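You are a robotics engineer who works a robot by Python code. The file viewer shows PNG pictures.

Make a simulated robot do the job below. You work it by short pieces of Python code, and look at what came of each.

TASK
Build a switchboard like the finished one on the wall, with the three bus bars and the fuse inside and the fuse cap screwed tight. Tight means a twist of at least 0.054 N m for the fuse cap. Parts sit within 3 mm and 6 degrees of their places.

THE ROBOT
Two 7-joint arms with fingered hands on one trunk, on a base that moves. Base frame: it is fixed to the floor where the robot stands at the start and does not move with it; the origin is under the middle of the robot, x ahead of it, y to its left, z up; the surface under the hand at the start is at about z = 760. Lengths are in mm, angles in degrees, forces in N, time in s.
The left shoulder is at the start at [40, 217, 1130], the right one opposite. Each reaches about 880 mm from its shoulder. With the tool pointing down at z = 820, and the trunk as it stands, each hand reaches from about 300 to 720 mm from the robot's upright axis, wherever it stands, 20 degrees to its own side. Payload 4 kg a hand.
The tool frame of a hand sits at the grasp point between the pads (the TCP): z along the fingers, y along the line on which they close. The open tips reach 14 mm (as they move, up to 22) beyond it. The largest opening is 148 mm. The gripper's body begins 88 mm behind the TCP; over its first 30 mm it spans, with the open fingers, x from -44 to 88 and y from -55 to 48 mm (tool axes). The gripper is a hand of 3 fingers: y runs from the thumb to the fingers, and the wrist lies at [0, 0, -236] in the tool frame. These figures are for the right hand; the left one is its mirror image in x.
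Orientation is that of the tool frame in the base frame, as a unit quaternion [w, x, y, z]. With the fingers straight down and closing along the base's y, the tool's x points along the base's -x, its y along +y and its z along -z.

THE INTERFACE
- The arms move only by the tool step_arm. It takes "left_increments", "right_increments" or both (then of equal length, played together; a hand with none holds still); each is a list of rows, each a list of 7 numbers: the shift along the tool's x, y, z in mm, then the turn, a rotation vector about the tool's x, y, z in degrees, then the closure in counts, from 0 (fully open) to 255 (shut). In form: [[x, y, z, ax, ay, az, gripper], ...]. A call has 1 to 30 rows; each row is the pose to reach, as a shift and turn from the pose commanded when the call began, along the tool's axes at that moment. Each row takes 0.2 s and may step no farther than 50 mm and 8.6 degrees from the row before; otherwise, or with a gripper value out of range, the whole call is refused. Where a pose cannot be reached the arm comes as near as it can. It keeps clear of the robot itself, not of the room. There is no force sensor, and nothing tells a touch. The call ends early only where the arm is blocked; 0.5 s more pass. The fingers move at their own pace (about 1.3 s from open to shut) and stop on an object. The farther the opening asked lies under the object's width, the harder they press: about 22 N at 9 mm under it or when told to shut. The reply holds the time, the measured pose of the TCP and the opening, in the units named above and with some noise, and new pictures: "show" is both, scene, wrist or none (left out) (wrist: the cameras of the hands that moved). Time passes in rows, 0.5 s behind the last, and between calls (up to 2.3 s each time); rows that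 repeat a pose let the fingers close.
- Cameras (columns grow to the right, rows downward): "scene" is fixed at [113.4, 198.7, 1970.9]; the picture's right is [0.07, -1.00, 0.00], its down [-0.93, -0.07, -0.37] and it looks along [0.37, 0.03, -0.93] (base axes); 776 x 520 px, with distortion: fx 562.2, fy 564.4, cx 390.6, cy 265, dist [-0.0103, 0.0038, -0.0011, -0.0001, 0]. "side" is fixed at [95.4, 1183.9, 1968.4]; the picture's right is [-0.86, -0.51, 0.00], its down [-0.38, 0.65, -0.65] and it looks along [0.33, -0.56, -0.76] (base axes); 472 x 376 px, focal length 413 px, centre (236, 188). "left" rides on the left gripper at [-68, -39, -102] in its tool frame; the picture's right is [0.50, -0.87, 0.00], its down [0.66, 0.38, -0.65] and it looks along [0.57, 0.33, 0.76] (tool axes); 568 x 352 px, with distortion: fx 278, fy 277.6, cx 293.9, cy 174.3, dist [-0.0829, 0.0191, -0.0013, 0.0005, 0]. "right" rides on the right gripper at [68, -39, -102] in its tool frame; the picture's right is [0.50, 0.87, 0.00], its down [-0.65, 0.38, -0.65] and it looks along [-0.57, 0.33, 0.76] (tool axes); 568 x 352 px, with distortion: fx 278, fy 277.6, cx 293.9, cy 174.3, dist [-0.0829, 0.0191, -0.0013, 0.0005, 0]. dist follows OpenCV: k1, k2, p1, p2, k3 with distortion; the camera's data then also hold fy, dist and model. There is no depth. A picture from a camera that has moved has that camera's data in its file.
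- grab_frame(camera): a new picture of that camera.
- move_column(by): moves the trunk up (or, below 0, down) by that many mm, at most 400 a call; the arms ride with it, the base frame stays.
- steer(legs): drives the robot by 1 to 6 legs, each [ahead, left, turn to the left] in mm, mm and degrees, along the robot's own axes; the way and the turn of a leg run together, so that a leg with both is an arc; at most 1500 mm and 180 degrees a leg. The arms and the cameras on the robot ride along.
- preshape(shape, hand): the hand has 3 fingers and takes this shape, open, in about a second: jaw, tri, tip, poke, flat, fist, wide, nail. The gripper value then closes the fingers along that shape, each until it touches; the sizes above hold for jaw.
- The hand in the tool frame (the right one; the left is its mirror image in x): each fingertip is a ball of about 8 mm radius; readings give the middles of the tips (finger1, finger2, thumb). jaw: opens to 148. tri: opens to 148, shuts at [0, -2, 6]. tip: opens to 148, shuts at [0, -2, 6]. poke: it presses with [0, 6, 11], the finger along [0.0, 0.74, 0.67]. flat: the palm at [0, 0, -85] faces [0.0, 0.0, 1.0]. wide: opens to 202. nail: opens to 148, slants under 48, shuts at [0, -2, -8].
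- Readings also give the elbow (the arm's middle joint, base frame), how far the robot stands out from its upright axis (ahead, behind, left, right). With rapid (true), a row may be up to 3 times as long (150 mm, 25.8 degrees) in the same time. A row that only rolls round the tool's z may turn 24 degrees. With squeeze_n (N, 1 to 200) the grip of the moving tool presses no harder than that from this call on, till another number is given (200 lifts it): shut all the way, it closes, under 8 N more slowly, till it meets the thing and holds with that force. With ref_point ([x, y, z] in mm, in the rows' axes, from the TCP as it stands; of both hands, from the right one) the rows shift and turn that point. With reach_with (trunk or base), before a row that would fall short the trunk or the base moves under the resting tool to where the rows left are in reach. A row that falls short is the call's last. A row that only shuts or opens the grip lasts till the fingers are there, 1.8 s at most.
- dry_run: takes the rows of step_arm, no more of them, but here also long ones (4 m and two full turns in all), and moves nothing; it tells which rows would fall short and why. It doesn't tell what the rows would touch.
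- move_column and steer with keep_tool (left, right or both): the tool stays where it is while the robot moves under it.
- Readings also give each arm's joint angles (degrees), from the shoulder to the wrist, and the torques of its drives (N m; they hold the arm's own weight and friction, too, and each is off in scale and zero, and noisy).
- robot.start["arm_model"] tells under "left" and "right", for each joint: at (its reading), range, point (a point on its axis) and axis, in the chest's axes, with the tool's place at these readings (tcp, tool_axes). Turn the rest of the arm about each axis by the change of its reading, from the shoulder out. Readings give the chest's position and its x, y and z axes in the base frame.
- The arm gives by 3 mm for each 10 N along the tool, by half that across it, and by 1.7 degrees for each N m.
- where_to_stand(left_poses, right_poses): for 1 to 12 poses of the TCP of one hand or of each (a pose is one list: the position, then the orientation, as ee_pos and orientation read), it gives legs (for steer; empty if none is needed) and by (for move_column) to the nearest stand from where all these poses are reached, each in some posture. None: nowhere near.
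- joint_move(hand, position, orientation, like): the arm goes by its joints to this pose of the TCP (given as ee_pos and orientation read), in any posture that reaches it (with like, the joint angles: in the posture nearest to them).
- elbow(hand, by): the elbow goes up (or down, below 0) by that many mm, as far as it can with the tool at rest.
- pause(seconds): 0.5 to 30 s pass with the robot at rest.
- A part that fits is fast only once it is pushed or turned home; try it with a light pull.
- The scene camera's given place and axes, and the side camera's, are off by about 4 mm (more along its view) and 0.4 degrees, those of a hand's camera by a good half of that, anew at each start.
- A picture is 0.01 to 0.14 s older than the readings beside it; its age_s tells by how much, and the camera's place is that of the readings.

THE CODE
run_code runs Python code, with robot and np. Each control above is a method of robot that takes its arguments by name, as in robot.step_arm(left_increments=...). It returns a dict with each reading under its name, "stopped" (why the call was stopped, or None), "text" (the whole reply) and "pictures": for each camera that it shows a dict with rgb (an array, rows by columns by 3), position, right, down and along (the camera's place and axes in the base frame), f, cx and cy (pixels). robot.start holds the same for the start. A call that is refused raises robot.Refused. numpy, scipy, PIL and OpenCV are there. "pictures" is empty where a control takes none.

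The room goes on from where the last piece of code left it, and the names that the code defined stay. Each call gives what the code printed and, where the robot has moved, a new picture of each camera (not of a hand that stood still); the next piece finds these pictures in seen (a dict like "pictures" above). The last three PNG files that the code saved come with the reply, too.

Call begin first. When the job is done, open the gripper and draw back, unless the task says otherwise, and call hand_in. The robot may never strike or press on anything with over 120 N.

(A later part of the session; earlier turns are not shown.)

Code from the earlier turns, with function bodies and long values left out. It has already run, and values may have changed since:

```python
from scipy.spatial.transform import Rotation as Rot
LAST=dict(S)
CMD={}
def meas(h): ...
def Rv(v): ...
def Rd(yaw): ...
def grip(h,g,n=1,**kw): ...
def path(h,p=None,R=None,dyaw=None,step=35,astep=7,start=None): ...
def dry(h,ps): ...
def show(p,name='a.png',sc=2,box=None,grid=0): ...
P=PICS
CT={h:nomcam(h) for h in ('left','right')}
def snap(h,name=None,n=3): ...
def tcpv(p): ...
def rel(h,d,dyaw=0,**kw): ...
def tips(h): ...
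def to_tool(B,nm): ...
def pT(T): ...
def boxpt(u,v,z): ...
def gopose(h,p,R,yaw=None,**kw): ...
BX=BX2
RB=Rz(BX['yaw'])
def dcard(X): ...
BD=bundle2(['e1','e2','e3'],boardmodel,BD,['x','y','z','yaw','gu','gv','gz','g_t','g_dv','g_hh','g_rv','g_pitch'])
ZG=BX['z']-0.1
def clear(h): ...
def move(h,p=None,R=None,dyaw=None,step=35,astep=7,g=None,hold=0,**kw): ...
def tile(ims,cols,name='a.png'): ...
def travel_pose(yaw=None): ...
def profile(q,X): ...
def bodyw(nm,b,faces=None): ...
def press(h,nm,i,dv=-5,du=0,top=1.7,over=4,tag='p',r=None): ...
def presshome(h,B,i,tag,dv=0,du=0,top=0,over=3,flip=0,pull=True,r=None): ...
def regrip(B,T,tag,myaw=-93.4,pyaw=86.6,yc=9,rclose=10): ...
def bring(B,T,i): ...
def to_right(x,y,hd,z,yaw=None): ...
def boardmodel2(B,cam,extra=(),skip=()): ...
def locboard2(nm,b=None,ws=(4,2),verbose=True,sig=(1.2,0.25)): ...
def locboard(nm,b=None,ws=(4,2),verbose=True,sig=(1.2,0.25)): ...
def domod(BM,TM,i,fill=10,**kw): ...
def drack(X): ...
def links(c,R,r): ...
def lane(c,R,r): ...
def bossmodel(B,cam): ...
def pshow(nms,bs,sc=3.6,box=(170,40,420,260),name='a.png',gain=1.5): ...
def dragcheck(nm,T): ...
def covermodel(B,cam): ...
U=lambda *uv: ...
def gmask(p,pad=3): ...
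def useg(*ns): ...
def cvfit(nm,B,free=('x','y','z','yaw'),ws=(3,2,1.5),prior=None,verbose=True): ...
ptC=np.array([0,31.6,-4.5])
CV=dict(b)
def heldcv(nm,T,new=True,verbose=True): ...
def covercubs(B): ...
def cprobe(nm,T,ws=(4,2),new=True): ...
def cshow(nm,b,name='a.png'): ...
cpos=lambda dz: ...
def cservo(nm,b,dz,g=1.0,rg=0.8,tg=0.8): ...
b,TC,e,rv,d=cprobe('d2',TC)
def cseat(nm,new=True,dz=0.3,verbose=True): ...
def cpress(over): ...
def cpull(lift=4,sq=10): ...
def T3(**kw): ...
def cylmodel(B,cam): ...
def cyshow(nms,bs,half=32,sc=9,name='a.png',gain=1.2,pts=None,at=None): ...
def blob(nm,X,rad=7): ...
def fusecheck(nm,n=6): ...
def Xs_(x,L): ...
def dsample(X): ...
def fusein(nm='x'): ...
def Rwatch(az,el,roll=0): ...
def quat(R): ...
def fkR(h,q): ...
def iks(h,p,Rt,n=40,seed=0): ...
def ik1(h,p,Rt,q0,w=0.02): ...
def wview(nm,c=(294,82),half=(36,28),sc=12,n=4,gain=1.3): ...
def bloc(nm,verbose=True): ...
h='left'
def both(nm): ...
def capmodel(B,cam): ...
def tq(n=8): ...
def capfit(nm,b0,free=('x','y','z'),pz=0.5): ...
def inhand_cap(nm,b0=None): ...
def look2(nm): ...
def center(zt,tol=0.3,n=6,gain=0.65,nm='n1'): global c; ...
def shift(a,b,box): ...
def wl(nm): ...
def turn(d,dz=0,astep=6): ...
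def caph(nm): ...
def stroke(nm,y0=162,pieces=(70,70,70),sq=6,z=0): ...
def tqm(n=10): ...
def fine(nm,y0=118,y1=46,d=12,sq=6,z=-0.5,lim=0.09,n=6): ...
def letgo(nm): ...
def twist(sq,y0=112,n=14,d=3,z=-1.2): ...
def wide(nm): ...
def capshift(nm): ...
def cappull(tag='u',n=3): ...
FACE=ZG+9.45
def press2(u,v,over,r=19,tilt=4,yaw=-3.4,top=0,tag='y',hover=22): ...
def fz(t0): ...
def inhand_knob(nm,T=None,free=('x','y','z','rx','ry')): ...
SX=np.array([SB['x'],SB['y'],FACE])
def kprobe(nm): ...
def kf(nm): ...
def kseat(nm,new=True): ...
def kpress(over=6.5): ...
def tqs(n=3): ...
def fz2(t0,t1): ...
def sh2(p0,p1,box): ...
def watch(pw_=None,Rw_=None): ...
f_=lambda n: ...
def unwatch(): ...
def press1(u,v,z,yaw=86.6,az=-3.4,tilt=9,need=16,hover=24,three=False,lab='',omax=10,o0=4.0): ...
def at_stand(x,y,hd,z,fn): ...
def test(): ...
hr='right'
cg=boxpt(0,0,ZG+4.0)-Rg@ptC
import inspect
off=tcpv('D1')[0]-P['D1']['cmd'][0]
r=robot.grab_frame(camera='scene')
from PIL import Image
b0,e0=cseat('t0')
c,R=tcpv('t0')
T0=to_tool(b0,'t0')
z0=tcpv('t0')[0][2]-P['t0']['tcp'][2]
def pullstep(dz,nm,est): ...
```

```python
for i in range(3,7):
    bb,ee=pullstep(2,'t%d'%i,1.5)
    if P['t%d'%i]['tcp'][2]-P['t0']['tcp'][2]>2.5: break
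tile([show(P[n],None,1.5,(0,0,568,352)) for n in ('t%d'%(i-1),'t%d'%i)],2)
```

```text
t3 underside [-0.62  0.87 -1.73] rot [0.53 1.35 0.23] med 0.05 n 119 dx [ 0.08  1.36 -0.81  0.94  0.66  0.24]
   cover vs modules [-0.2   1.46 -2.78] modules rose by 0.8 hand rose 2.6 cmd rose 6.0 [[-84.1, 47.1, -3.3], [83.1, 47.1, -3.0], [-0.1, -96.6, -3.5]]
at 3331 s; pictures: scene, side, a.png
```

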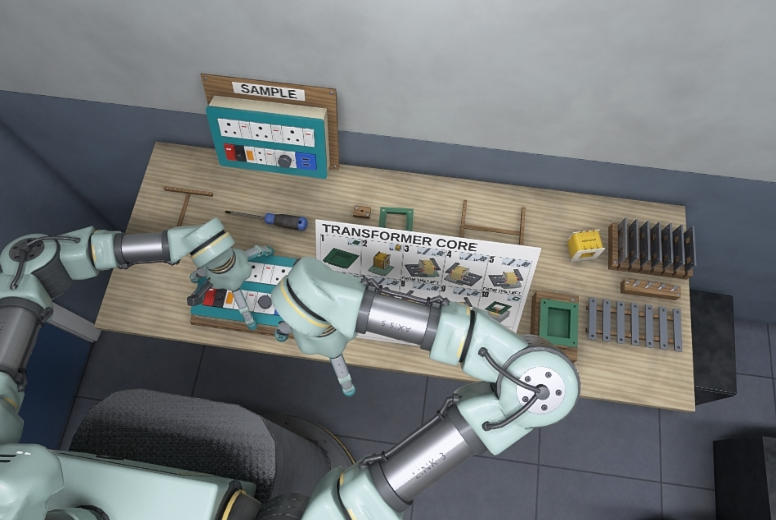

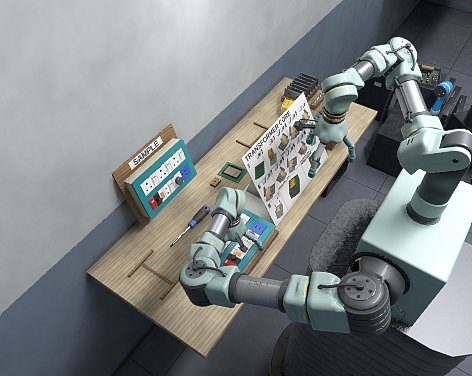

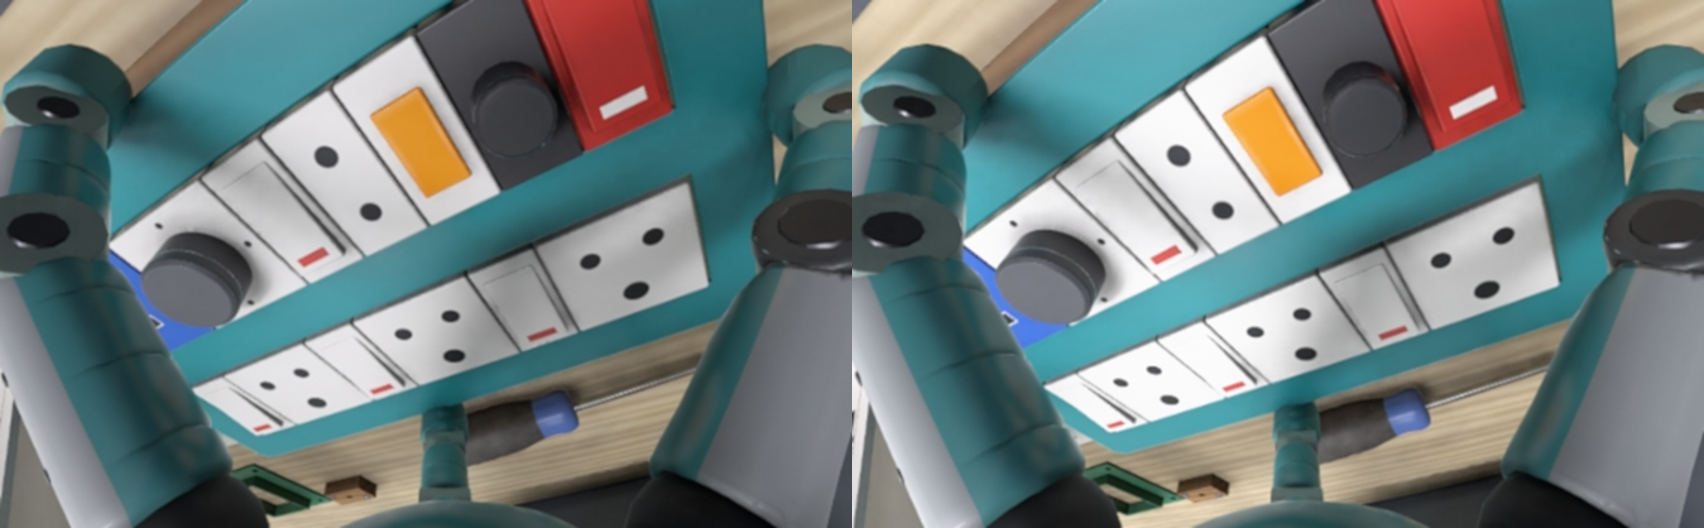

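```python
import cv2
def flow(a,b,pts,w=10):
    A=cv2.cvtColor(P[a]['rgb'].astype(np.uint8),cv2.COLOR_RGB2GRAY).astype(np.float32); B=cv2.cvtColor(P[b]['rgb'].astype(np.uint8),cv2.COLOR_RGB2GRAY).astype(np.float32)
    A=((A-A.mean())/A.std()*50+128).clip(0,255).astype(np.uint8); B=((B-B.mean())/B.std()*50+128).clip(0,255).astype(np.uint8)
    p0=np.array(list(pts.values()),np.float32).reshape(-1,1,2)
    p1,st,er=cv2.calcOpticalFlowPyrLK(A,B,p0,None,winSize=(2*w+1,2*w+1),maxLevel=1)
    for k,u,v in zip(pts,p0[:,0],p1[:,0]): print('  %-10s'%k,np.round(v-u,2))
PTS=dict(pin2a=(217,104),pin2b=(247,141),amber=(280,95),redmark=(415,69),s1=(424,193),s2=(293,212),s3=(190,255),sw=(256,260),covercorner=(180,302),screwdr=(368,275),block=(233,327),green=(190,322),thumb=(296,290))
for a,b in (('t0','t2'),('t2','t3')):
    print(a,b,P[b]['tcp']-P[a]['tcp'],Rot.from_matrix(P[b]['R']@P[a]['R'].T).as_rotvec(degrees=True)); flow(a,b,PTS)
```

```text
t0 t2 [-0.77  0.26  0.24] [ 0.01  0.09 -0.  ]
  pin2a      [ 0.74 -0.57]
  pin2b      [ 0.49 -0.77]
  amber      [-0.01 -0.84]
  redmark    [-1.12 -0.22]
  s1         [-0.64 -0.76]
  s2         [ 0.1  -0.91]
  s3         [ 0.52 -0.97]
  sw         [ 0.14 -0.91]
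  covercorner [ 0.13 -0.46]
  screwdr    [-0.12 -0.35]
  block      [ 0.17 -0.32]
  green      [ 0.45 -0.25]
  thumb      [ 0.14 -0.31]
t2 t3 [0.94 0.56 2.36] [-0.02  0.06 -0.06]
  pin2a      [ 0.32 -0.8 ]
  pin2b      [-0.01 -1.04]
  amber      [-1.64 -2.57]
  redmark    [-0.9  -0.37]
  s1         [-0.87 -0.62]
  s2         [-0.23 -1.31]
  s3         [ 0.62 -1.88]
  sw         [-0.05 -1.64]
  covercorner [ 0.44 -1.48]
  screwdr    [-0.05 -1.49]
  block      [ 0.34 -1.26]
  green      [ 0.67 -1.22]
  thumb      [ 0.18 -0.49]
at 3331 s; pictures: none, as the robot has not moved
```

```python
rel(h,[0,0,2],step=1); snap(h,'t4'); tips(h)
for a,b in (('t3','t4'),):
    print(a,b,P[b]['tcp']-P[a]['tcp'],Rot.from_matrix(P[b]['R']@P[a]['R'].T).as_rotvec(degrees=True)); flow(a,b,PTS)
tile([show(P[n],None,1.5,(0,0,568,352)) for n in ('t3','t4')],2)
```

```text
w 179.8 tips [[-84.1, 47.1, -3.3], [83.1, 47.1, -3.0], [-0.1, -96.6, -3.5]] r [96.39 95.52 96.6 ] tcp-cmd [ 0.68  0.74 -2.23]
t3 t4 [ 0.35 -1.11  1.81] [-0.03 -0.03  0.  ]
  pin2a      [-0.15  0.04]
  pin2b      [-0.29 -0.23]
  amber      [-1.42 -1.21]
  redmark    [-0.19 -0.08]
  s1         [-0.81 -0.17]
  s2         [-0.39 -0.57]
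  s3         [ 0.36 -1.16]
  sw         [-0.12 -0.99]
  covercorner [ 0.49 -0.89]
  screwdr    [-0.12 -1.45]
  block      [ 0.44 -0.93]
  green      [ 0.46 -0.86]
  thumb      [ 0.49 -0.35]
at 3333 s; pictures: scene, side, a.png
```

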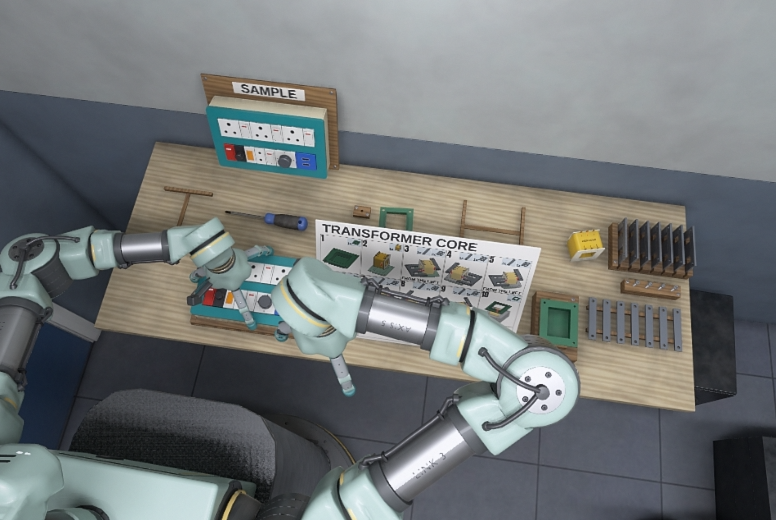

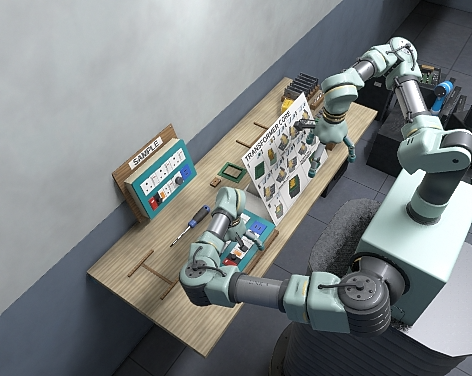

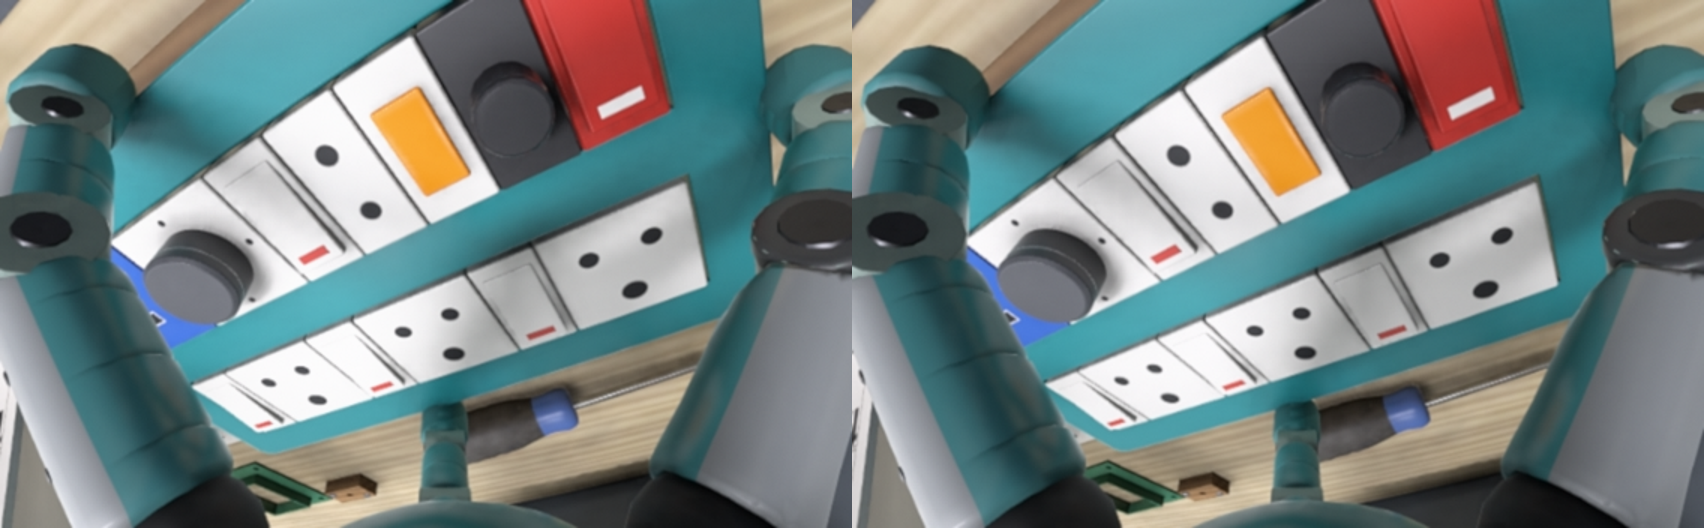

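```python
rel(h,[0,0,-6],step=1); snap(h,'t5'); tips(h); b,e=cseat('t5',new=False)
print(P['t5']['tcp']-P['t0']['tcp']); flow('t0','t5',PTS)
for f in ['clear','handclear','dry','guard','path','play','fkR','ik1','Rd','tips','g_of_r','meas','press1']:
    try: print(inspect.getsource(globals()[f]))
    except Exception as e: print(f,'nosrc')
print({k:v for k,v in LAST.items() if k not in('text','pictures')})
```

```text
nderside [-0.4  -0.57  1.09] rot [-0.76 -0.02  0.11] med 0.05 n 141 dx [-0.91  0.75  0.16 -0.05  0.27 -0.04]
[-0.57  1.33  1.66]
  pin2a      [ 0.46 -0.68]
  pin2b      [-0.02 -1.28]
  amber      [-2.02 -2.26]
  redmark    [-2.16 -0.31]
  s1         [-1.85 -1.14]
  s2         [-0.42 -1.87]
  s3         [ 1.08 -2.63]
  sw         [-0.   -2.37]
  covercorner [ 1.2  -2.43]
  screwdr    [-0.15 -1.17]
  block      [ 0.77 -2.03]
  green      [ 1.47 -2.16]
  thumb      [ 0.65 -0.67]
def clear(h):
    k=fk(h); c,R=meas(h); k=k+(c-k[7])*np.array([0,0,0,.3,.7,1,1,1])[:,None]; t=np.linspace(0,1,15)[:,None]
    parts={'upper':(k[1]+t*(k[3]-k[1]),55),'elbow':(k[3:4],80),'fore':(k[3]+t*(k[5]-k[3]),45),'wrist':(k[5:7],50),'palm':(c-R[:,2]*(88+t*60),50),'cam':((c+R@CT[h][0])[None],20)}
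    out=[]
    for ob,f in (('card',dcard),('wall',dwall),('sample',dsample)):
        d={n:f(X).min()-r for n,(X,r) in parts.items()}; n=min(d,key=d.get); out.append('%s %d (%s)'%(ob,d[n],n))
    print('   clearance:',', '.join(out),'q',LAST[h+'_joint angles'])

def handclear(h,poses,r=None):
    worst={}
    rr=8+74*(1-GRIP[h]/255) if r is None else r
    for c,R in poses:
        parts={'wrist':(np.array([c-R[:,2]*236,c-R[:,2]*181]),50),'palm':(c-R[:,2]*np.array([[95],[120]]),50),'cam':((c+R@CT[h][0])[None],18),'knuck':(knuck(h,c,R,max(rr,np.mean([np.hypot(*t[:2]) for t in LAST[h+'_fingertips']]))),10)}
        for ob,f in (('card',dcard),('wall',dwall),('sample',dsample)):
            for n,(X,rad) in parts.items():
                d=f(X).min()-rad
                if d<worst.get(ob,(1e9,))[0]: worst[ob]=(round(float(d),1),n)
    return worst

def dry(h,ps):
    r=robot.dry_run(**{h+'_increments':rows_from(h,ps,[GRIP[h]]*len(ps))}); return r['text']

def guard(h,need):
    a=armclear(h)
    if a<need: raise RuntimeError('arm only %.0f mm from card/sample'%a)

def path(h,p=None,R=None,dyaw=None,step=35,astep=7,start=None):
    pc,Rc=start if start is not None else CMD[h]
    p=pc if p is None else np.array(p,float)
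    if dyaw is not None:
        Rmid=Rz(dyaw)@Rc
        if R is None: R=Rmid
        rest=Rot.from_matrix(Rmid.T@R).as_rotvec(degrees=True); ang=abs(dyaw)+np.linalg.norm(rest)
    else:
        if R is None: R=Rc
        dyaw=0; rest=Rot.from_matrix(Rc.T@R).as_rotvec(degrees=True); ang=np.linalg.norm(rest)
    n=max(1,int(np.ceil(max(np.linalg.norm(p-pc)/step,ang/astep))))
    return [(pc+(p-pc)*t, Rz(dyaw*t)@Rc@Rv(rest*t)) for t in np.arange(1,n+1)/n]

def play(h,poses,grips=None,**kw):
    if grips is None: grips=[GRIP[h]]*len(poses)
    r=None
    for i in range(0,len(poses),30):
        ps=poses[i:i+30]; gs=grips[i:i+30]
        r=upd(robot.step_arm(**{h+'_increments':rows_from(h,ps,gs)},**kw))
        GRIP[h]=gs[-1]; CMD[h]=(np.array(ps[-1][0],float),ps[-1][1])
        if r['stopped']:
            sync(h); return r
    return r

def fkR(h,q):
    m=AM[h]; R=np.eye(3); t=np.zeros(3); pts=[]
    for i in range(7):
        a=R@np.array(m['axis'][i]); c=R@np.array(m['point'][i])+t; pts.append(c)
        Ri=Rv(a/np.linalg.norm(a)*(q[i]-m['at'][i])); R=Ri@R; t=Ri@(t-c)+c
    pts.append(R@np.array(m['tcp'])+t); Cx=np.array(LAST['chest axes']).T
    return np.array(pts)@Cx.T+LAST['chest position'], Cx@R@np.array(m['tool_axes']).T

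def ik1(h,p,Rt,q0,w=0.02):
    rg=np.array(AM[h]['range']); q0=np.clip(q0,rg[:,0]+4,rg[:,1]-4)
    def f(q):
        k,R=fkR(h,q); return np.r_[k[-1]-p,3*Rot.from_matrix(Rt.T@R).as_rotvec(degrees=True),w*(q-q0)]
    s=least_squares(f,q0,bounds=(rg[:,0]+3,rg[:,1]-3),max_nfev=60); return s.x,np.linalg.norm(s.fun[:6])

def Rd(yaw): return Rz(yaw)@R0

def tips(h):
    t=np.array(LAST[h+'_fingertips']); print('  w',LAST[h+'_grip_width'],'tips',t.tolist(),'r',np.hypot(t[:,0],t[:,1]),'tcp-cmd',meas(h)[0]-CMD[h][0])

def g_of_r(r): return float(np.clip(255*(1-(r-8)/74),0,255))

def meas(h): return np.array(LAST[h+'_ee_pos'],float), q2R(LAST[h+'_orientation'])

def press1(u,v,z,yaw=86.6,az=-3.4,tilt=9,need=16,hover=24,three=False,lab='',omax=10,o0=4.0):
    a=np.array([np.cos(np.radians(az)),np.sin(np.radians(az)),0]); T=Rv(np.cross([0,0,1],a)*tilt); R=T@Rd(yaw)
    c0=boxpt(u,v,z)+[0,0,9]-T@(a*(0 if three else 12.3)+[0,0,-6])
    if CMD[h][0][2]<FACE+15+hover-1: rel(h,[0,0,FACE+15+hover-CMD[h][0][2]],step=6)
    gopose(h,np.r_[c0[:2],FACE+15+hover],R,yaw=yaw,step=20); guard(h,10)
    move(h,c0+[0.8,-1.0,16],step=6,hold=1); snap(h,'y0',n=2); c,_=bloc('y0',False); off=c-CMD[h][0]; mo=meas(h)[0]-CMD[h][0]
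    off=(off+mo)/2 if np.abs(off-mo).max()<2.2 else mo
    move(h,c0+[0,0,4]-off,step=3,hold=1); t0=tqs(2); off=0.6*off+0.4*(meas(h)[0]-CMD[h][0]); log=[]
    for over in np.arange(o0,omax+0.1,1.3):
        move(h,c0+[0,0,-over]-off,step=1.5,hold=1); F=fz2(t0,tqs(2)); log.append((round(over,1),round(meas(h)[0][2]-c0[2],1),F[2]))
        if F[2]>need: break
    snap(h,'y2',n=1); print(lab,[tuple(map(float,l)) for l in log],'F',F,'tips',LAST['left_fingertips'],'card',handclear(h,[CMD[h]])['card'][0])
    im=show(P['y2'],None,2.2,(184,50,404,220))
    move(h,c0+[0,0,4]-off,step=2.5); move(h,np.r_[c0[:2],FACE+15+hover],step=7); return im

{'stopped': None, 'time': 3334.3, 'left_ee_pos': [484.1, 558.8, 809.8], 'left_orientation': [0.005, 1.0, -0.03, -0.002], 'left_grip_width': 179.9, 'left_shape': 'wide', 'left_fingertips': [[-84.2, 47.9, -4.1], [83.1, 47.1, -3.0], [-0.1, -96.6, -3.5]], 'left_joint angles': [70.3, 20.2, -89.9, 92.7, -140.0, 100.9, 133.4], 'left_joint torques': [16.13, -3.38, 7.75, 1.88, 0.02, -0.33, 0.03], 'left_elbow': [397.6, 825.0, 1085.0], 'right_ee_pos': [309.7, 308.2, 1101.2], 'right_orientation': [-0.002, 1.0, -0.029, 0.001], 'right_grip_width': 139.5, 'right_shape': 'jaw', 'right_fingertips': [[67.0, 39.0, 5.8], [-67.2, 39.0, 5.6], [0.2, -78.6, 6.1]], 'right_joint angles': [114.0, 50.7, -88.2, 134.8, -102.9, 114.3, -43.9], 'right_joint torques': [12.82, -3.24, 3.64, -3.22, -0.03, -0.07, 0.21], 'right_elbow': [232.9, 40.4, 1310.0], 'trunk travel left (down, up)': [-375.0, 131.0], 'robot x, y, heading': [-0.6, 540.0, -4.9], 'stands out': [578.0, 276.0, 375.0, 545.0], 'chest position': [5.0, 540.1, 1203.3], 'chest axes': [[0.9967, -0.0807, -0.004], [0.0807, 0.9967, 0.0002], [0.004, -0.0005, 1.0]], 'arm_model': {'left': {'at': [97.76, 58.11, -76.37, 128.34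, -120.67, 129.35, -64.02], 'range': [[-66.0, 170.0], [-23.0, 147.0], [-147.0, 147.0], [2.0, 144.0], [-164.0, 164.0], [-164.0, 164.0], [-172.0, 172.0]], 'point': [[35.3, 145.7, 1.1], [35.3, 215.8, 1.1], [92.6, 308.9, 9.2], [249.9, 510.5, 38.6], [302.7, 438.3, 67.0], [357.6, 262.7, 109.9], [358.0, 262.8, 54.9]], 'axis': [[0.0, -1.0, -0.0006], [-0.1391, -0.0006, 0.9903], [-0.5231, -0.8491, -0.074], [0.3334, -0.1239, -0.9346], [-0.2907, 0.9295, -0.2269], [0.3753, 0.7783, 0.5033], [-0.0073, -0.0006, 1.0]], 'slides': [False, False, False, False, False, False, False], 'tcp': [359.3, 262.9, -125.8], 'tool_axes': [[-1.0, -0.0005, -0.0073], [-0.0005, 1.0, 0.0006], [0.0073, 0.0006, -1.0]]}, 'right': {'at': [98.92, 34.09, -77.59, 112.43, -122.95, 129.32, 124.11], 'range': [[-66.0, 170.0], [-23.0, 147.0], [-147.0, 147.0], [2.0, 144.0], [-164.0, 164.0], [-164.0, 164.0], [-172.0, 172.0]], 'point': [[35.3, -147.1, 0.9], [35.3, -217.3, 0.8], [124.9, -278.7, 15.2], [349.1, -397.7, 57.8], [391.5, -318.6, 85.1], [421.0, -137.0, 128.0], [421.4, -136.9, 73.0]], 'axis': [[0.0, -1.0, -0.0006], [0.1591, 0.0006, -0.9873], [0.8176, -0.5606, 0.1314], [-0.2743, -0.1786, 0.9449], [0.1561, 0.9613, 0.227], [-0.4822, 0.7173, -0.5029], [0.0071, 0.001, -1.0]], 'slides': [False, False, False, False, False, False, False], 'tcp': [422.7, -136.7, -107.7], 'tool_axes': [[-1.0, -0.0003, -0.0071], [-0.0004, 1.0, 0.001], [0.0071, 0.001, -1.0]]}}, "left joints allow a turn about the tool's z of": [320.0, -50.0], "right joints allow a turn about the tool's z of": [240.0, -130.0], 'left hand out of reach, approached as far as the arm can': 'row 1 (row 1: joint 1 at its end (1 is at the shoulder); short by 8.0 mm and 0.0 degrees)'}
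at 3334 s; pictures: scene, side
```

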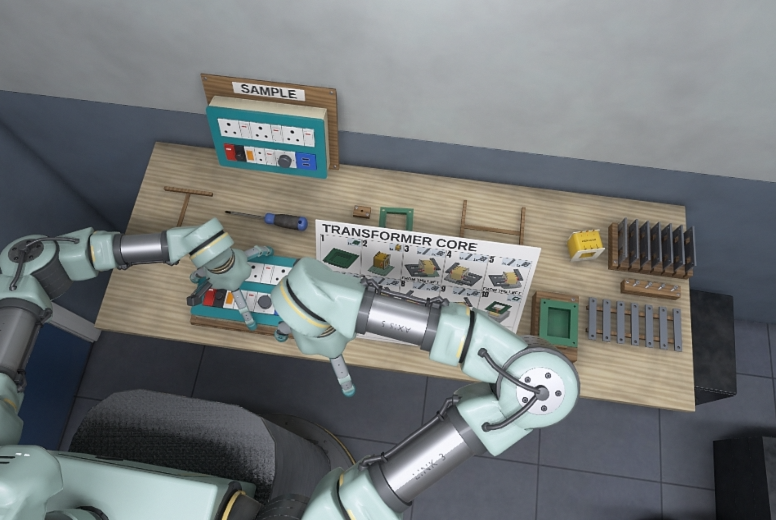

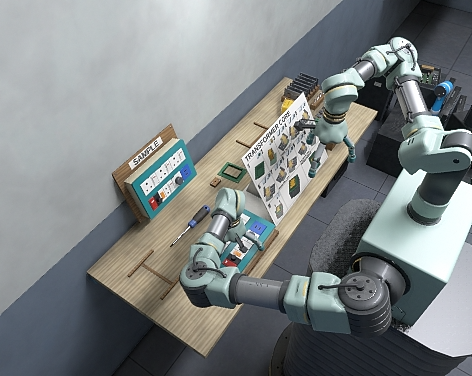

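```python
grip(h,0,4)
print('BX',{k:v for k,v in BX.items() if not k.startswith('_')}); print('CV',{k:v for k,v in CV.items() if not k.startswith('_')}); print('BD',{k:v for k,v in BD.items() if not k.startswith('_')})
print(CT)
```

```text
BX {'x': np.float64(481.1163641982361), 'y': np.float64(527.6470763990363), 'z': np.float64(805.8788884651199), 'yaw': np.float64(-93.39243854961082), 'a': np.float64(118.4831200163233), 'b': np.float64(73.45850608513648), 'cw': np.float64(6.952952640618583), 'ci': 4.5, 'zt': np.float64(-29.202156032308782), 'zf': np.float64(-35.094594132914665), 'eo': 3.0, 'ei': -11.5, 'pv': np.float64(36.00530880969477), 'er': np.float64(100.08462452305525), 'de': np.float64(18.090956850691512)}
CV {'x': 682.3158318736425, 'y': 2.9741873168389885, 'z': 777.4549612695736, 'yaw': -93.22901929191312, 'a': 123.0760223298411, 'b': 78.0296784309924, 't': 7.0527819173825925, 'to': 7.0, 'wa': 101.96184864147342, 'wh': 22.879058931965425, 'wv': 32.97605158248182, 'rx': 0, 'ry': 0}
BD {'x': np.float64(481.1163641982361), 'y': np.float64(527.6470763990363), 'z': np.float64(805.8788884651199), 'yaw': np.float64(-93.39243854961082), 'a': np.float64(118.4831200163233), 'b': np.float64(73.45850608513648), 'cw': np.float64(6.952952640618583), 'ci': 4.5, 'zt': np.float64(-29.202156032308782), 'zf': np.float64(-35.094594132914665), 'eo': 3.0, 'ei': -11.5, 'pv': np.float64(36.00530880969477), 'er': np.float64(100.08462452305525), 'de': np.float64(18.090956850691512), 'gu': 0, 'gv': 0, 'gz': -0.1, 'g_t': 2.5, 'g_dv': 3.170661750207366, 'g_hh': 20.302617216638826, 'g_rv': 33.05152783353217, 'g_pitch': 22.501052484396144}
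{'left': (array([ -68.42,  -39.5 , -101.6 ]), array([[ 0.5 ,  0.66,  0.57],
       [-0.87,  0.38,  0.33],
       [ 0.  , -0.65,  0.76]])), 'right': (array([  68.42,  -39.5 , -101.6 ]), array([[ 0.5 , -0.66, -0.57],
       [ 0.87,  0.38,  0.33],
       [ 0.  , -0.65,  0.76]]))}
at 3336 s; pictures: scene, left, side
```

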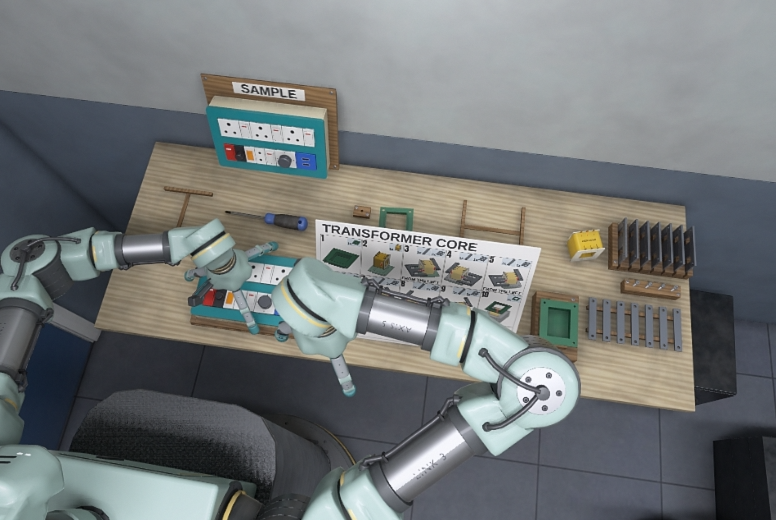

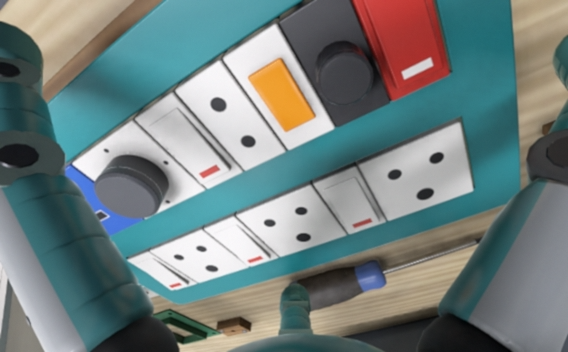

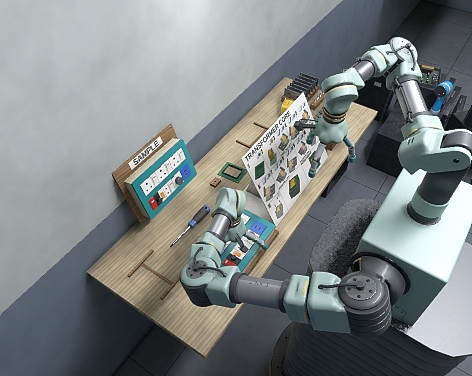

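```python
def handpts(hh,c,R,r):
    t=np.linspace(0,1,6)[:,None]; X=[]; Rr=[]; N=[]
    for z,rad,n in [(-105,50,'palm'),(-130,50,'palm'),(-160,48,'neck'),(-195,52,'wrist'),(-236,58,'wrist')]:
        X.append(c+R[:,2]*z); Rr.append(rad); N.append(n)
    X.append(c+R@CT[hh][0]); Rr.append(24); N.append('cam')
    X.append(c+R@(CT[hh][0]*[.7,.7,1.15])); Rr.append(22); N.append('cam')
    for a in (30,150,270):
        e=np.array([np.cos(np.radians(a)),np.sin(np.radians(a)),0])
        if r>85: K=[e*r+[0,0,-4],e*(r-2)+[0,0,-25],e*(r-18)+[0,0,-50],e*42+[0,0,-88]]
        else: K=[e*r+[0,0,6],e*(14+0.82*r)+[0,0,-13],e*(38+0.42*r)+[0,0,-42],e*42+[0,0,-85]]
        for i in range(3):
            for s in np.linspace(0,1,4): X.append(c+R@(K[i]*(1-s)+K[i+1]*s)); Rr.append(8+(i+s)*2); N.append('f%d'%a)
    return np.array(X),np.array(Rr),N
def armpts(hh,q):
    k,R=fkR(hh,q); t=np.linspace(0,1,12)[:,None]
    X=np.r_[k[1]+t*(k[3]-k[1]),k[3:4],k[3]+t*(k[5]-k[3])]; return X,np.r_[[55]*12,80,[45]*12]
def gap(A,B):
    d=np.linalg.norm(A[0][:,None]-B[0][None],axis=2)-A[1][:,None]-B[1][None]; i,j=np.unravel_index(d.argmin(),d.shape); return d.min(),(A[2][i] if len(A)>2 else i),(B[2][j] if len(B)>2 else j)
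LH=handpts('left',boxpt(-31.5,0,ZG),Rd(176.6),100); LA=armpts('left',LAST['left_joint angles'])
def rpose(u,v,z,tilt,az,yaw):
    a=RB@np.array([np.cos(np.radians(az)),np.sin(np.radians(az)),0])  # wrist leans to a
    T=Rv(np.cross([0,0,1],a)*tilt); R=T@Rd(yaw)
    tp=np.array([[7,4,6],[-7,4,6],[0,-8,6.]])@R.T; lo=tp[:,2].min(); w=np.exp(-(tp[:,2]-lo)/0.4); w/=w.sum()
    return boxpt(u,v,z)+[0,0,8]-w@tp,R
qr=np.array(LAST['right_joint angles']); res=[]
for (u,v,z) in ((56.25,33,FACE),(22.5,33,FACE+2)):
  for tilt in (15,25,35):
    for az in (-15,-35,-55):
      for dy in (0,):
        yaw=176.6+az+dy
        c,R=rpose(u,v,z,tilt,az,yaw); H=handpts('right',c,R,8); q,er=ik1('right',c,R,qr); A=armpts('right',q)
        kn=(np.array([SX+[0,0,6]]),np.array([15.]),['knob'])
        print(u,tilt,az,'ik %.1f'%er,'card hand %d arm %d'%((dcard(H[0])-H[1]).min(),(dcard(A[0])-A[1]).min()),'left hand %d %s %s'%gap(H,LH),'left arm %d'%gap(H,LA)[0],'knob %d'%gap(H,kn)[0],'low %d'%((H[0][:,2]-H[1]-FACE)[[i for i in range(len(H[1])) if H[1][i]>9.5]].min()),np.round(q))
```

```text
56.25 15 -15 ik 0.0 card hand 14 arm 32 left hand 5 f270 f30 left arm 39 knob 31 low 14 [  74.   23.  -92.   90. -125.   79.  -31.]
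56.25 15 -35 ik 0.0 card hand 22 arm 51 left hand 7 f270 f30 left arm 31 knob 25 low 14 [  72.   23.  -90.   94. -136.   83.   -7.]
56.25 15 -55 ik 0.0 card hand 29 arm 67 left hand 2 palm palm left arm 17 knob 21 low 14 [  70.   21.  -88.   96. -146.   90.   14.]
56.25 25 -15 ik 0.0 card hand -5 arm 25 left hand 16 f270 f30 left arm 72 knob 32 low 12 [  69.   28.  -87.   93. -123.   70.  -31.]
56.25 25 -35 ik 0.0 card hand 7 arm 53 left hand 17 f270 f30 left arm 60 knob 23 low 12 [  65.   28.  -84.  100. -141.   75.   -4.]
56.25 25 -55 ik 0.0 card hand 20 arm 79 left hand 13 palm palm left arm 43 knob 16 low 12 [  63.   26.  -82.  104. -157.   86.   18.]
56.25 35 -15 ik 0.0 card hand -24 arm 23 left hand 26 f270 palm left arm 97 knob 32 low 9 [  63.   33.  -83.   95. -119.   60.  -34.]
56.25 35 -35 ik 0.0 card hand -3 arm 60 left hand 26 f270 f30 left arm 87 knob 20 low 9 [  57.   33.  -78.  105. -145.   67.   -3.]
56.25 35 -55 ik 0.2 card hand 7 arm 90 left hand 23 palm palm left arm 71 knob 10 low 9 [  72.   30. -101.  110. -161.   66.   42.]
22.5 15 -15 ik 0.0 card hand 41 arm 49 left hand -18 f270 f30 left arm 7 knob 22 low 16 [  74.   18.  -92.   87. -126.   80.  -29.]
22.5 15 -35 ik 0.0 card hand 55 arm 65 left hand -23 palm palm left arm -2 knob 21 low 16 [  72.   18.  -90.   91. -136.   84.   -5.]
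22.5 15 -55 ik 0.0 card hand 62 arm 79 left hand -30 palm palm left arm -15 knob 26 low 16 [  70.   17.  -88.   93. -146.   91.   15.]
22.5 25 -15 ik 0.0 card hand 18 arm 33 left hand -12 f270 f30 left arm 39 knob 19 low 14 [  69.   24.  -87.   92. -125.   71.  -28.]
22.5 25 -35 ik 0.0 card hand 39 arm 64 left hand -13 f270 f30 left arm 27 knob 15 low 14 [  66.   23.  -84.   98. -143.   77.   -2.]
22.5 25 -55 ik 0.0 card hand 52 arm 89 left hand -20 palm palm left arm 12 knob 19 low 14 [  63.   21.  -83.  102. -158.   88.   19.]
22.5 35 -15 ik 0.0 card hand 0 arm 24 left hand -3 f270 f30 left arm 69 knob 15 low 11 [  63.   28.  -83.   94. -122.   61.  -31.]
22.5 35 -35 ik 0.0 card hand 25 arm 62 left hand -3 f270 f30 left arm 58 knob 9 low 11 [  58.   28.  -78.  103. -148.   69.   -1.]
22.5 35 -55 ik 0.2 card hand 36 arm 99 left hand -9 palm palm left arm 42 knob 12 low 11 [  76.   24. -105.  108. -161.   66.   49.]
at 3336 s; pictures: none, as the robot has not moved
```

```python
kn=(np.array([SX+[0,0,6]]),np.array([15.]),['knob'])
LH=handpts('left',boxpt(-31.5,0,ZG-3),Rd(176.6),97)
for (u,v,z) in ((56.25,33,FACE),(60,33,FACE),(78.75,-33,FACE),(72,-33,FACE)):
  res=[]
  for tilt in (5,10,15,20,25,30,35):
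    for az in (15,0,-15,-30,-45,-60,-75):
      for yaw in np.arange(176.6-150,176.6+121,15):
        c,R=rpose(u,v,z,tilt,az,yaw); H=handpts('right',c,R,8)
        a=(dcard(H[0])-H[1]).min(); g=gap(H,LH); k=gap(H,kn)[0]; la=gap(H,LA)[0]
        res.append((min(a,g[0],k+12,la),tilt,az,round(yaw),round(a),round(g[0]),g[1],g[2],round(k),round(la)))
  res.sort(reverse=True); print(u,v)
  for r in res[:6]: print('  ',r[1:])
```

```text
56.25 33
   (30, -60, 132, 16, 19, 'palm', 'palm', 16, 55)
   (25, -45, 132, 16, 19, 'palm', 'palm', 19, 53)
   (35, -60, 147, 18, 15, 'f270', 'palm', 17, 67)
   (30, -60, 147, 21, 14, 'f270', 'palm', 19, 53)
   (20, -30, 132, 17, 14, 'f270', 'f30', 21, 45)
   (20, -30, 117, 17, 14, 'palm', 'palm', 24, 44)
60 33
   (30, -60, 147, 17, 18, 'f270', 'palm', 22, 56)
   (25, -60, 132, 17, 17, 'palm', 'palm', 21, 45)
   (20, -45, 132, 18, 16, 'palm', 'palm', 23, 42)
   (25, -60, 147, 20, 15, 'palm', 'palm', 25, 43)
   (35, -60, 147, 15, 19, 'f270', 'palm', 20, 70)
   (15, -15, 117, 16, 14, 'palm', 'palm', 28, 39)
78.75 -33
   (35, -75, 237, 25, 31, 'cam', 'palm', 21, 87)
   (35, -75, 117, 25, 34, 'f150', 'f150', 21, 102)
   (35, -75, 27, 24, 32, 'f150', 'f150', 17, 99)
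   (35, -75, 267, 24, 32, 'f30', 'f150', 17, 99)
   (35, -75, 147, 24, 32, 'f270', 'f150', 17, 86)
   (35, -60, 177, 29, 25, 'f270', 'f150', 12, 66)
72 -33
   (35, -75, 132, 28, 31, 'f270', 'palm', 15, 96)
   (35, -75, 252, 28, 31, 'f30', 'palm', 15, 96)
   (30, -75, 252, 27, 28, 'f30', 'palm', 15, 85)
   (30, -75, 132, 27, 28, 'f270', 'palm', 15, 85)
   (35, -75, 117, 29, 27, 'f150', 'f150', 14, 98)
   (35, -75, 237, 29, 27, 'cam', 'palm', 14, 85)
at 3336 s; pictures: none, as the robot has not moved
```

```python
cH,RH=rpose(56.25,33,FACE,28,-55,134)
print(cH,(cH-boxpt(0,0,ZG))@RB, RH[:,2])
WP=[cH+RB@np.array([30,-150,130]),cH+RB@np.array([12,-50,65]),cH+RB@np.array([2,-8,22]),cH+[0,0,6],cH]
LHo=handpts('left',meas(h)[0],meas(h)[1],110)
def checkpath(ps,q,r=8):
    for c,R in ps:
        H=handpts('right',c,R,r); q,er=ik1('right',c,R,q); A=armpts('right',q)
        print(np.round(c),'ik %.1f'%er,'card %d/%d'%((dcard(H[0])-H[1]).min(),(dcard(A[0])-A[1]).min()),'left %d %s %s'%gap(H,LHo),'knob %d'%gap(H,kn)[0],np.round(q))
    return q
ps=path(hr,WP[0],RH,step=50,astep=8)
for w in WP[1:]: ps+=path(hr,w,RH,step=30,start=ps[-1])
checkpath(ps,qr)
print(dry(hr,ps))
```

```text
[515.26 465.77 831.03] [59.75 37.75 25.25] [ 0.4   0.25 -0.88]
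[ 318.  329. 1080.] ik 0.0 card 201/302 left 187 cam wrist knob 301 [ 109.   49.  -87.  136. -106.  109.  -32.]
[ 325.  348. 1060.] ik 0.0 card 187/281 left 170 f270 wrist knob 273 [ 104.   48.  -86.  138. -111.  105.  -21.]
[ 333.  368. 1040.] ik 0.0 card 175/260 left 148 f270 wrist knob 246 [ 100.   46.  -85.  141. -117.  101.   -9.]
[ 341.  387. 1021.] ik 5.4 card 163/234 left 128 f270 wrist knob 219 [  94.   44.  -84.  141. -123.  101.   -0.]
[ 348.  406. 1001.] ik 10.3 card 149/206 left 110 f270 wrist knob 192 [  88.   41.  -82.  141. -132.  102.    7.]
[356. 425. 981.] ik 13.9 card 137/181 left 94 f270 wrist knob 166 [  82.   37.  -81.  141. -142.  105.   14.]
[364. 445. 961.] ik 15.5 card 129/159 left 80 f270 wrist knob 140 [  77.   34.  -82.  141. -153.  108.   21.]
[384. 447. 948.] ik 1.3 card 109/157 left 67 f270 wrist knob 120 [  74.   34.  -84.  141. -159.  106.   21.]
[404. 450. 935.] ik 0.0 card 89/155 left 53 f270 wrist knob 100 [  73.   34.  -84.  137. -160.  103.   19.]
[424. 452. 922.] ik 0.0 card 69/152 left 42 f270 wrist knob 81 [  71.   34.  -84.  132. -159.  100.   17.]
[444. 454. 909.] ik 0.0 card 47/148 left 33 f270 neck knob 65 [  70.   33.  -84.  127. -159.   96.   15.]
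[465. 457. 896.] ik 0.0 card 28/144 left 25 f270 palm knob 53 [  69.   32.  -84.  122. -158.   93.   13.]
[479. 459. 882.] ik 0.0 card 17/132 left 20 f270 palm knob 44 [  67.   31.  -84.  118. -158.   90.   12.]
[493. 462. 867.] ik 0.0 card 13/114 left 20 f270 palm knob 38 [  66.   30.  -84.  114. -157.   88.   10.]
[507. 464. 853.] ik 0.0 card 14/95 left 21 palm palm knob 32 [  65.   29.  -83.  110. -157.   85.    9.]
[515. 466. 837.] ik 0.0 card 16/81 left 18 palm palm knob 23 [  63.   28.  -84.  106. -157.   83.    8.]
[515. 466. 831.] ik 0.0 card 16/78 left 18 palm palm knob 19 [  63.   28.  -84.  106. -157.   82.    8.]
right hand would fall short: row 5, 6, 7 (row 5: joint 4 at its end (1 is at the shoulder); short by 9.0 mm and 3.0 degrees; another posture of the arm reaches the last pose; with reach_with the robot looks for a place from which the rows are in reach)
right fingertips at the last pose, as now bent (base frame): [[539.0, 394.0, 816.0], [449.0, 492.0, 802.0], [567.0, 517.0, 863.0]]
at 3336 s; pictures: scene, side
```

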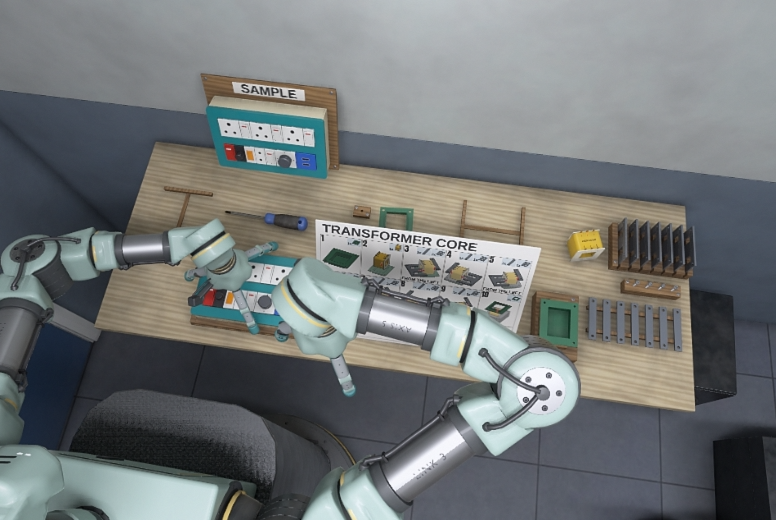

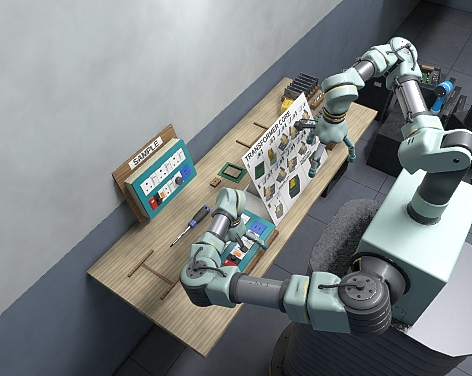

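```python
WP[0]=cH+RB@np.array([18,-85,105])
ps=path(hr,WP[0],RH,step=35,astep=6)
for w in WP[1:]: ps+=path(hr,w,RH,step=30,start=ps[-1])
checkpath(ps,qr); t=dry(hr,ps); print(t)
if 'fall short' not in t:
    grip(hr,250,3,squeeze_n=10); tips(hr)
    gopose(hr,WP[0],RH,step=25,astep=5); clear(hr); print('left drift',meas(h)[0]-CMD[h][0], LAST['chest position'])
```

```text
[ 323.  326. 1082.] ik 0.0 card 197/303 left 186 cam wrist knob 302 [ 110.   49.  -88.  134. -106.  110.  -36.]
[ 337.  342. 1064.] ik 0.0 card 179/285 left 168 f270 wrist knob 275 [ 105.   47.  -87.  135. -110.  106.  -27.]
[ 350.  358. 1045.] ik 0.0 card 161/266 left 145 f270 wrist knob 248 [ 102.   46.  -87.  135. -114.  103.  -19.]
[ 363.  373. 1027.] ik 0.0 card 144/247 left 123 f270 wrist knob 222 [  98.   45.  -87.  136. -120.  100.  -12.]
[ 376.  389. 1009.] ik 0.0 card 127/229 left 102 f270 wrist knob 195 [  94.   43.  -87.  135. -125.   97.   -4.]
[390. 405. 991.] ik 0.0 card 109/210 left 83 f270 wrist knob 169 [  90.   41.  -87.  135. -132.   96.    3.]
[403. 421. 972.] ik 0.0 card 94/193 left 66 f270 wrist knob 144 [  86.   39.  -88.  134. -139.   95.   10.]
[416. 437. 954.] ik 0.0 card 82/176 left 52 f270 wrist knob 118 [  82.   36.  -89.  133. -146.   94.   17.]
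[429. 453. 936.] ik 0.0 card 71/161 left 37 f270 wrist knob 92 [  79.   34.  -90.  132. -154.   94.   23.]
[447. 455. 916.] ik 0.0 card 49/156 left 31 f270 neck knob 71 [  76.   33.  -90.  127. -155.   91.   21.]
[465. 457. 896.] ik 0.0 card 28/150 left 25 f270 palm knob 53 [  74.   32.  -91.  122. -155.   87.   19.]
[479. 459. 882.] ik 0.0 card 17/132 left 20 f270 palm knob 44 [  73.   31.  -91.  118. -155.   85.   18.]
[493. 462. 867.] ik 0.0 card 13/114 left 20 f270 palm knob 38 [  71.   30.  -91.  114. -154.   82.   17.]
[507. 464. 853.] ik 0.0 card 14/95 left 21 palm palm knob 32 [  70.   29.  -91.  110. -154.   79.   15.]
[515. 466. 837.] ik 0.0 card 16/81 left 18 palm palm knob 23 [  69.   28.  -91.  106. -154.   77.   14.]
[515. 466. 831.] ik 0.0 card 16/78 left 18 palm palm knob 19 [  68.   28.  -91.  106. -154.   77.   14.]
every row is in reach
right fingertips at the last pose, as now bent (base frame): [[539.0, 394.0, 816.0], [449.0, 492.0, 802.0], [567.0, 517.0, 863.0]]
  w 1.8 tips [[8.0, 4.3, 5.7], [-8.1, 4.9, 6.5], [0.4, -9.2, 6.1]] r [9.08 9.47 9.21] tcp-cmd [ 1.6 -1.3  0.8]
   clearance: card 76 (cam), wall 354 (cam), sample 279 (cam) q [79.9, 34.3, -90.7, 133.2, -154.1, 93.8, 24.4]
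left drift [-0.32  1.44 -1.63] [3.8, 539.1, 1202.7]
at 3346 s; pictures: scene, right, side
```

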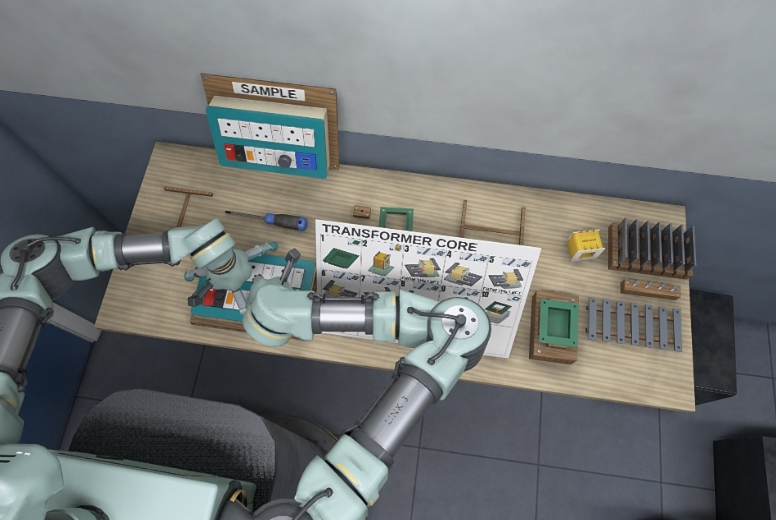

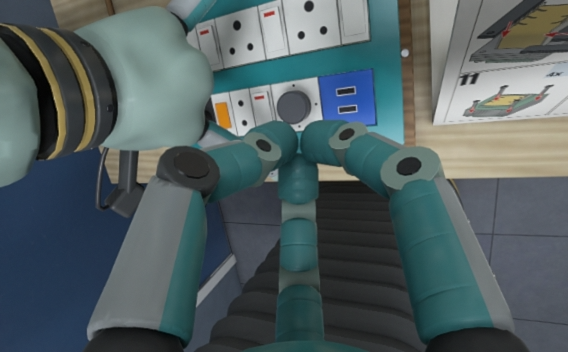

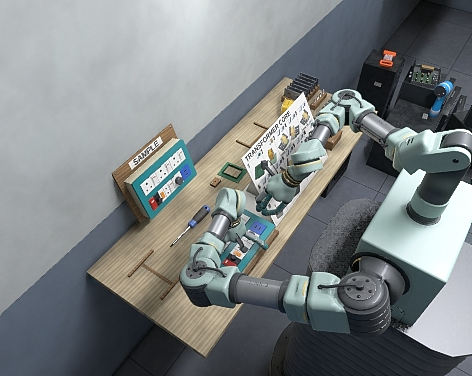

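```python
cH,RH=rpose(56.25,33,FACE,28,-55,139)
WP=[cH+RB@np.array([18,-85,105]),cH+RB@np.array([10,-50,65]),cH+RB@np.array([1,-8,22]),cH+[0,0,6],cH]
ps=path(hr,WP[1],RH,step=25,astep=6)
for w in WP[2:]: ps+=path(hr,w,RH,step=20,start=ps[-1])
checkpath(ps,np.array(LAST['right_joint angles']))
gopose(hr,WP[1],RH,step=12,astep=3); clear(hr); snap(hr,'R1'); c,R=bloc('R1'); print('vis-cmd box',(c-CMD[hr][0])@RB,'meas-cmd',(meas(hr)[0]-CMD[hr][0])@RB)
r=robot.grab_frame(camera='scene'); Image.fromarray(r['pictures']['scene']['rgb'][190:360,160:400]).resize((1200,850),Image.BICUBIC).save('b.png')
show(P['R1'],None,2.0,(0,0,568,352)).save('a.png')
```

```text
[441. 455. 923.] ik 0.0 card 57/159 left 32 f270 wrist knob 78 [  78.   33.  -92.  129. -154.   91.   21.]
[453. 457. 910.] ik 0.0 card 44/155 left 26 f270 neck knob 64 [  77.   33.  -92.  125. -154.   88.   19.]
[465. 459. 896.] ik 0.0 card 32/151 left 20 f270 palm knob 53 [  76.   32.  -93.  122. -154.   85.   17.]
[476. 461. 886.] ik 0.0 card 26/137 left 16 f270 palm knob 46 [  75.   31.  -93.  119. -154.   83.   16.]
[486. 462. 875.] ik 0.0 card 22/123 left 15 f270 palm knob 41 [  74.   31.  -93.  116. -153.   82.   15.]
[497. 464. 864.] ik 0.0 card 19/109 left 16 f270 palm knob 37 [  73.   30.  -93.  113. -153.   80.   13.]
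[508. 466. 853.] ik 0.0 card 16/95 left 17 f270 palm knob 32 [  72.   29.  -93.  110. -153.   78.   12.]
[516. 466. 837.] ik 0.0 card 17/81 left 18 palm palm knob 24 [  70.   28.  -93.  106. -153.   75.   12.]
[516. 466. 831.] ik 0.0 card 16/78 left 17 f270 f30 knob 20 [  70.   28.  -93.  106. -153.   75.   12.]
   clearance: card 38 (cam), wall 315 (cam), sample 227 (cam) q [76.3, 32.2, -92.8, 123.0, -154.2, 86.0, 16.9]
R1 tcp-HOLE [  13.86 -134.64   79.6 ] tilt [22.98 14.09] sd [0.35 0.42 0.21] cmd-HOLE [  12.9  -137.81   77.06]
vis-cmd box [-3.22  0.77  2.54] meas-cmd [-1.21  1.46  0.81]
at 3348 s; pictures: scene, right, side, b.png, a.png
```

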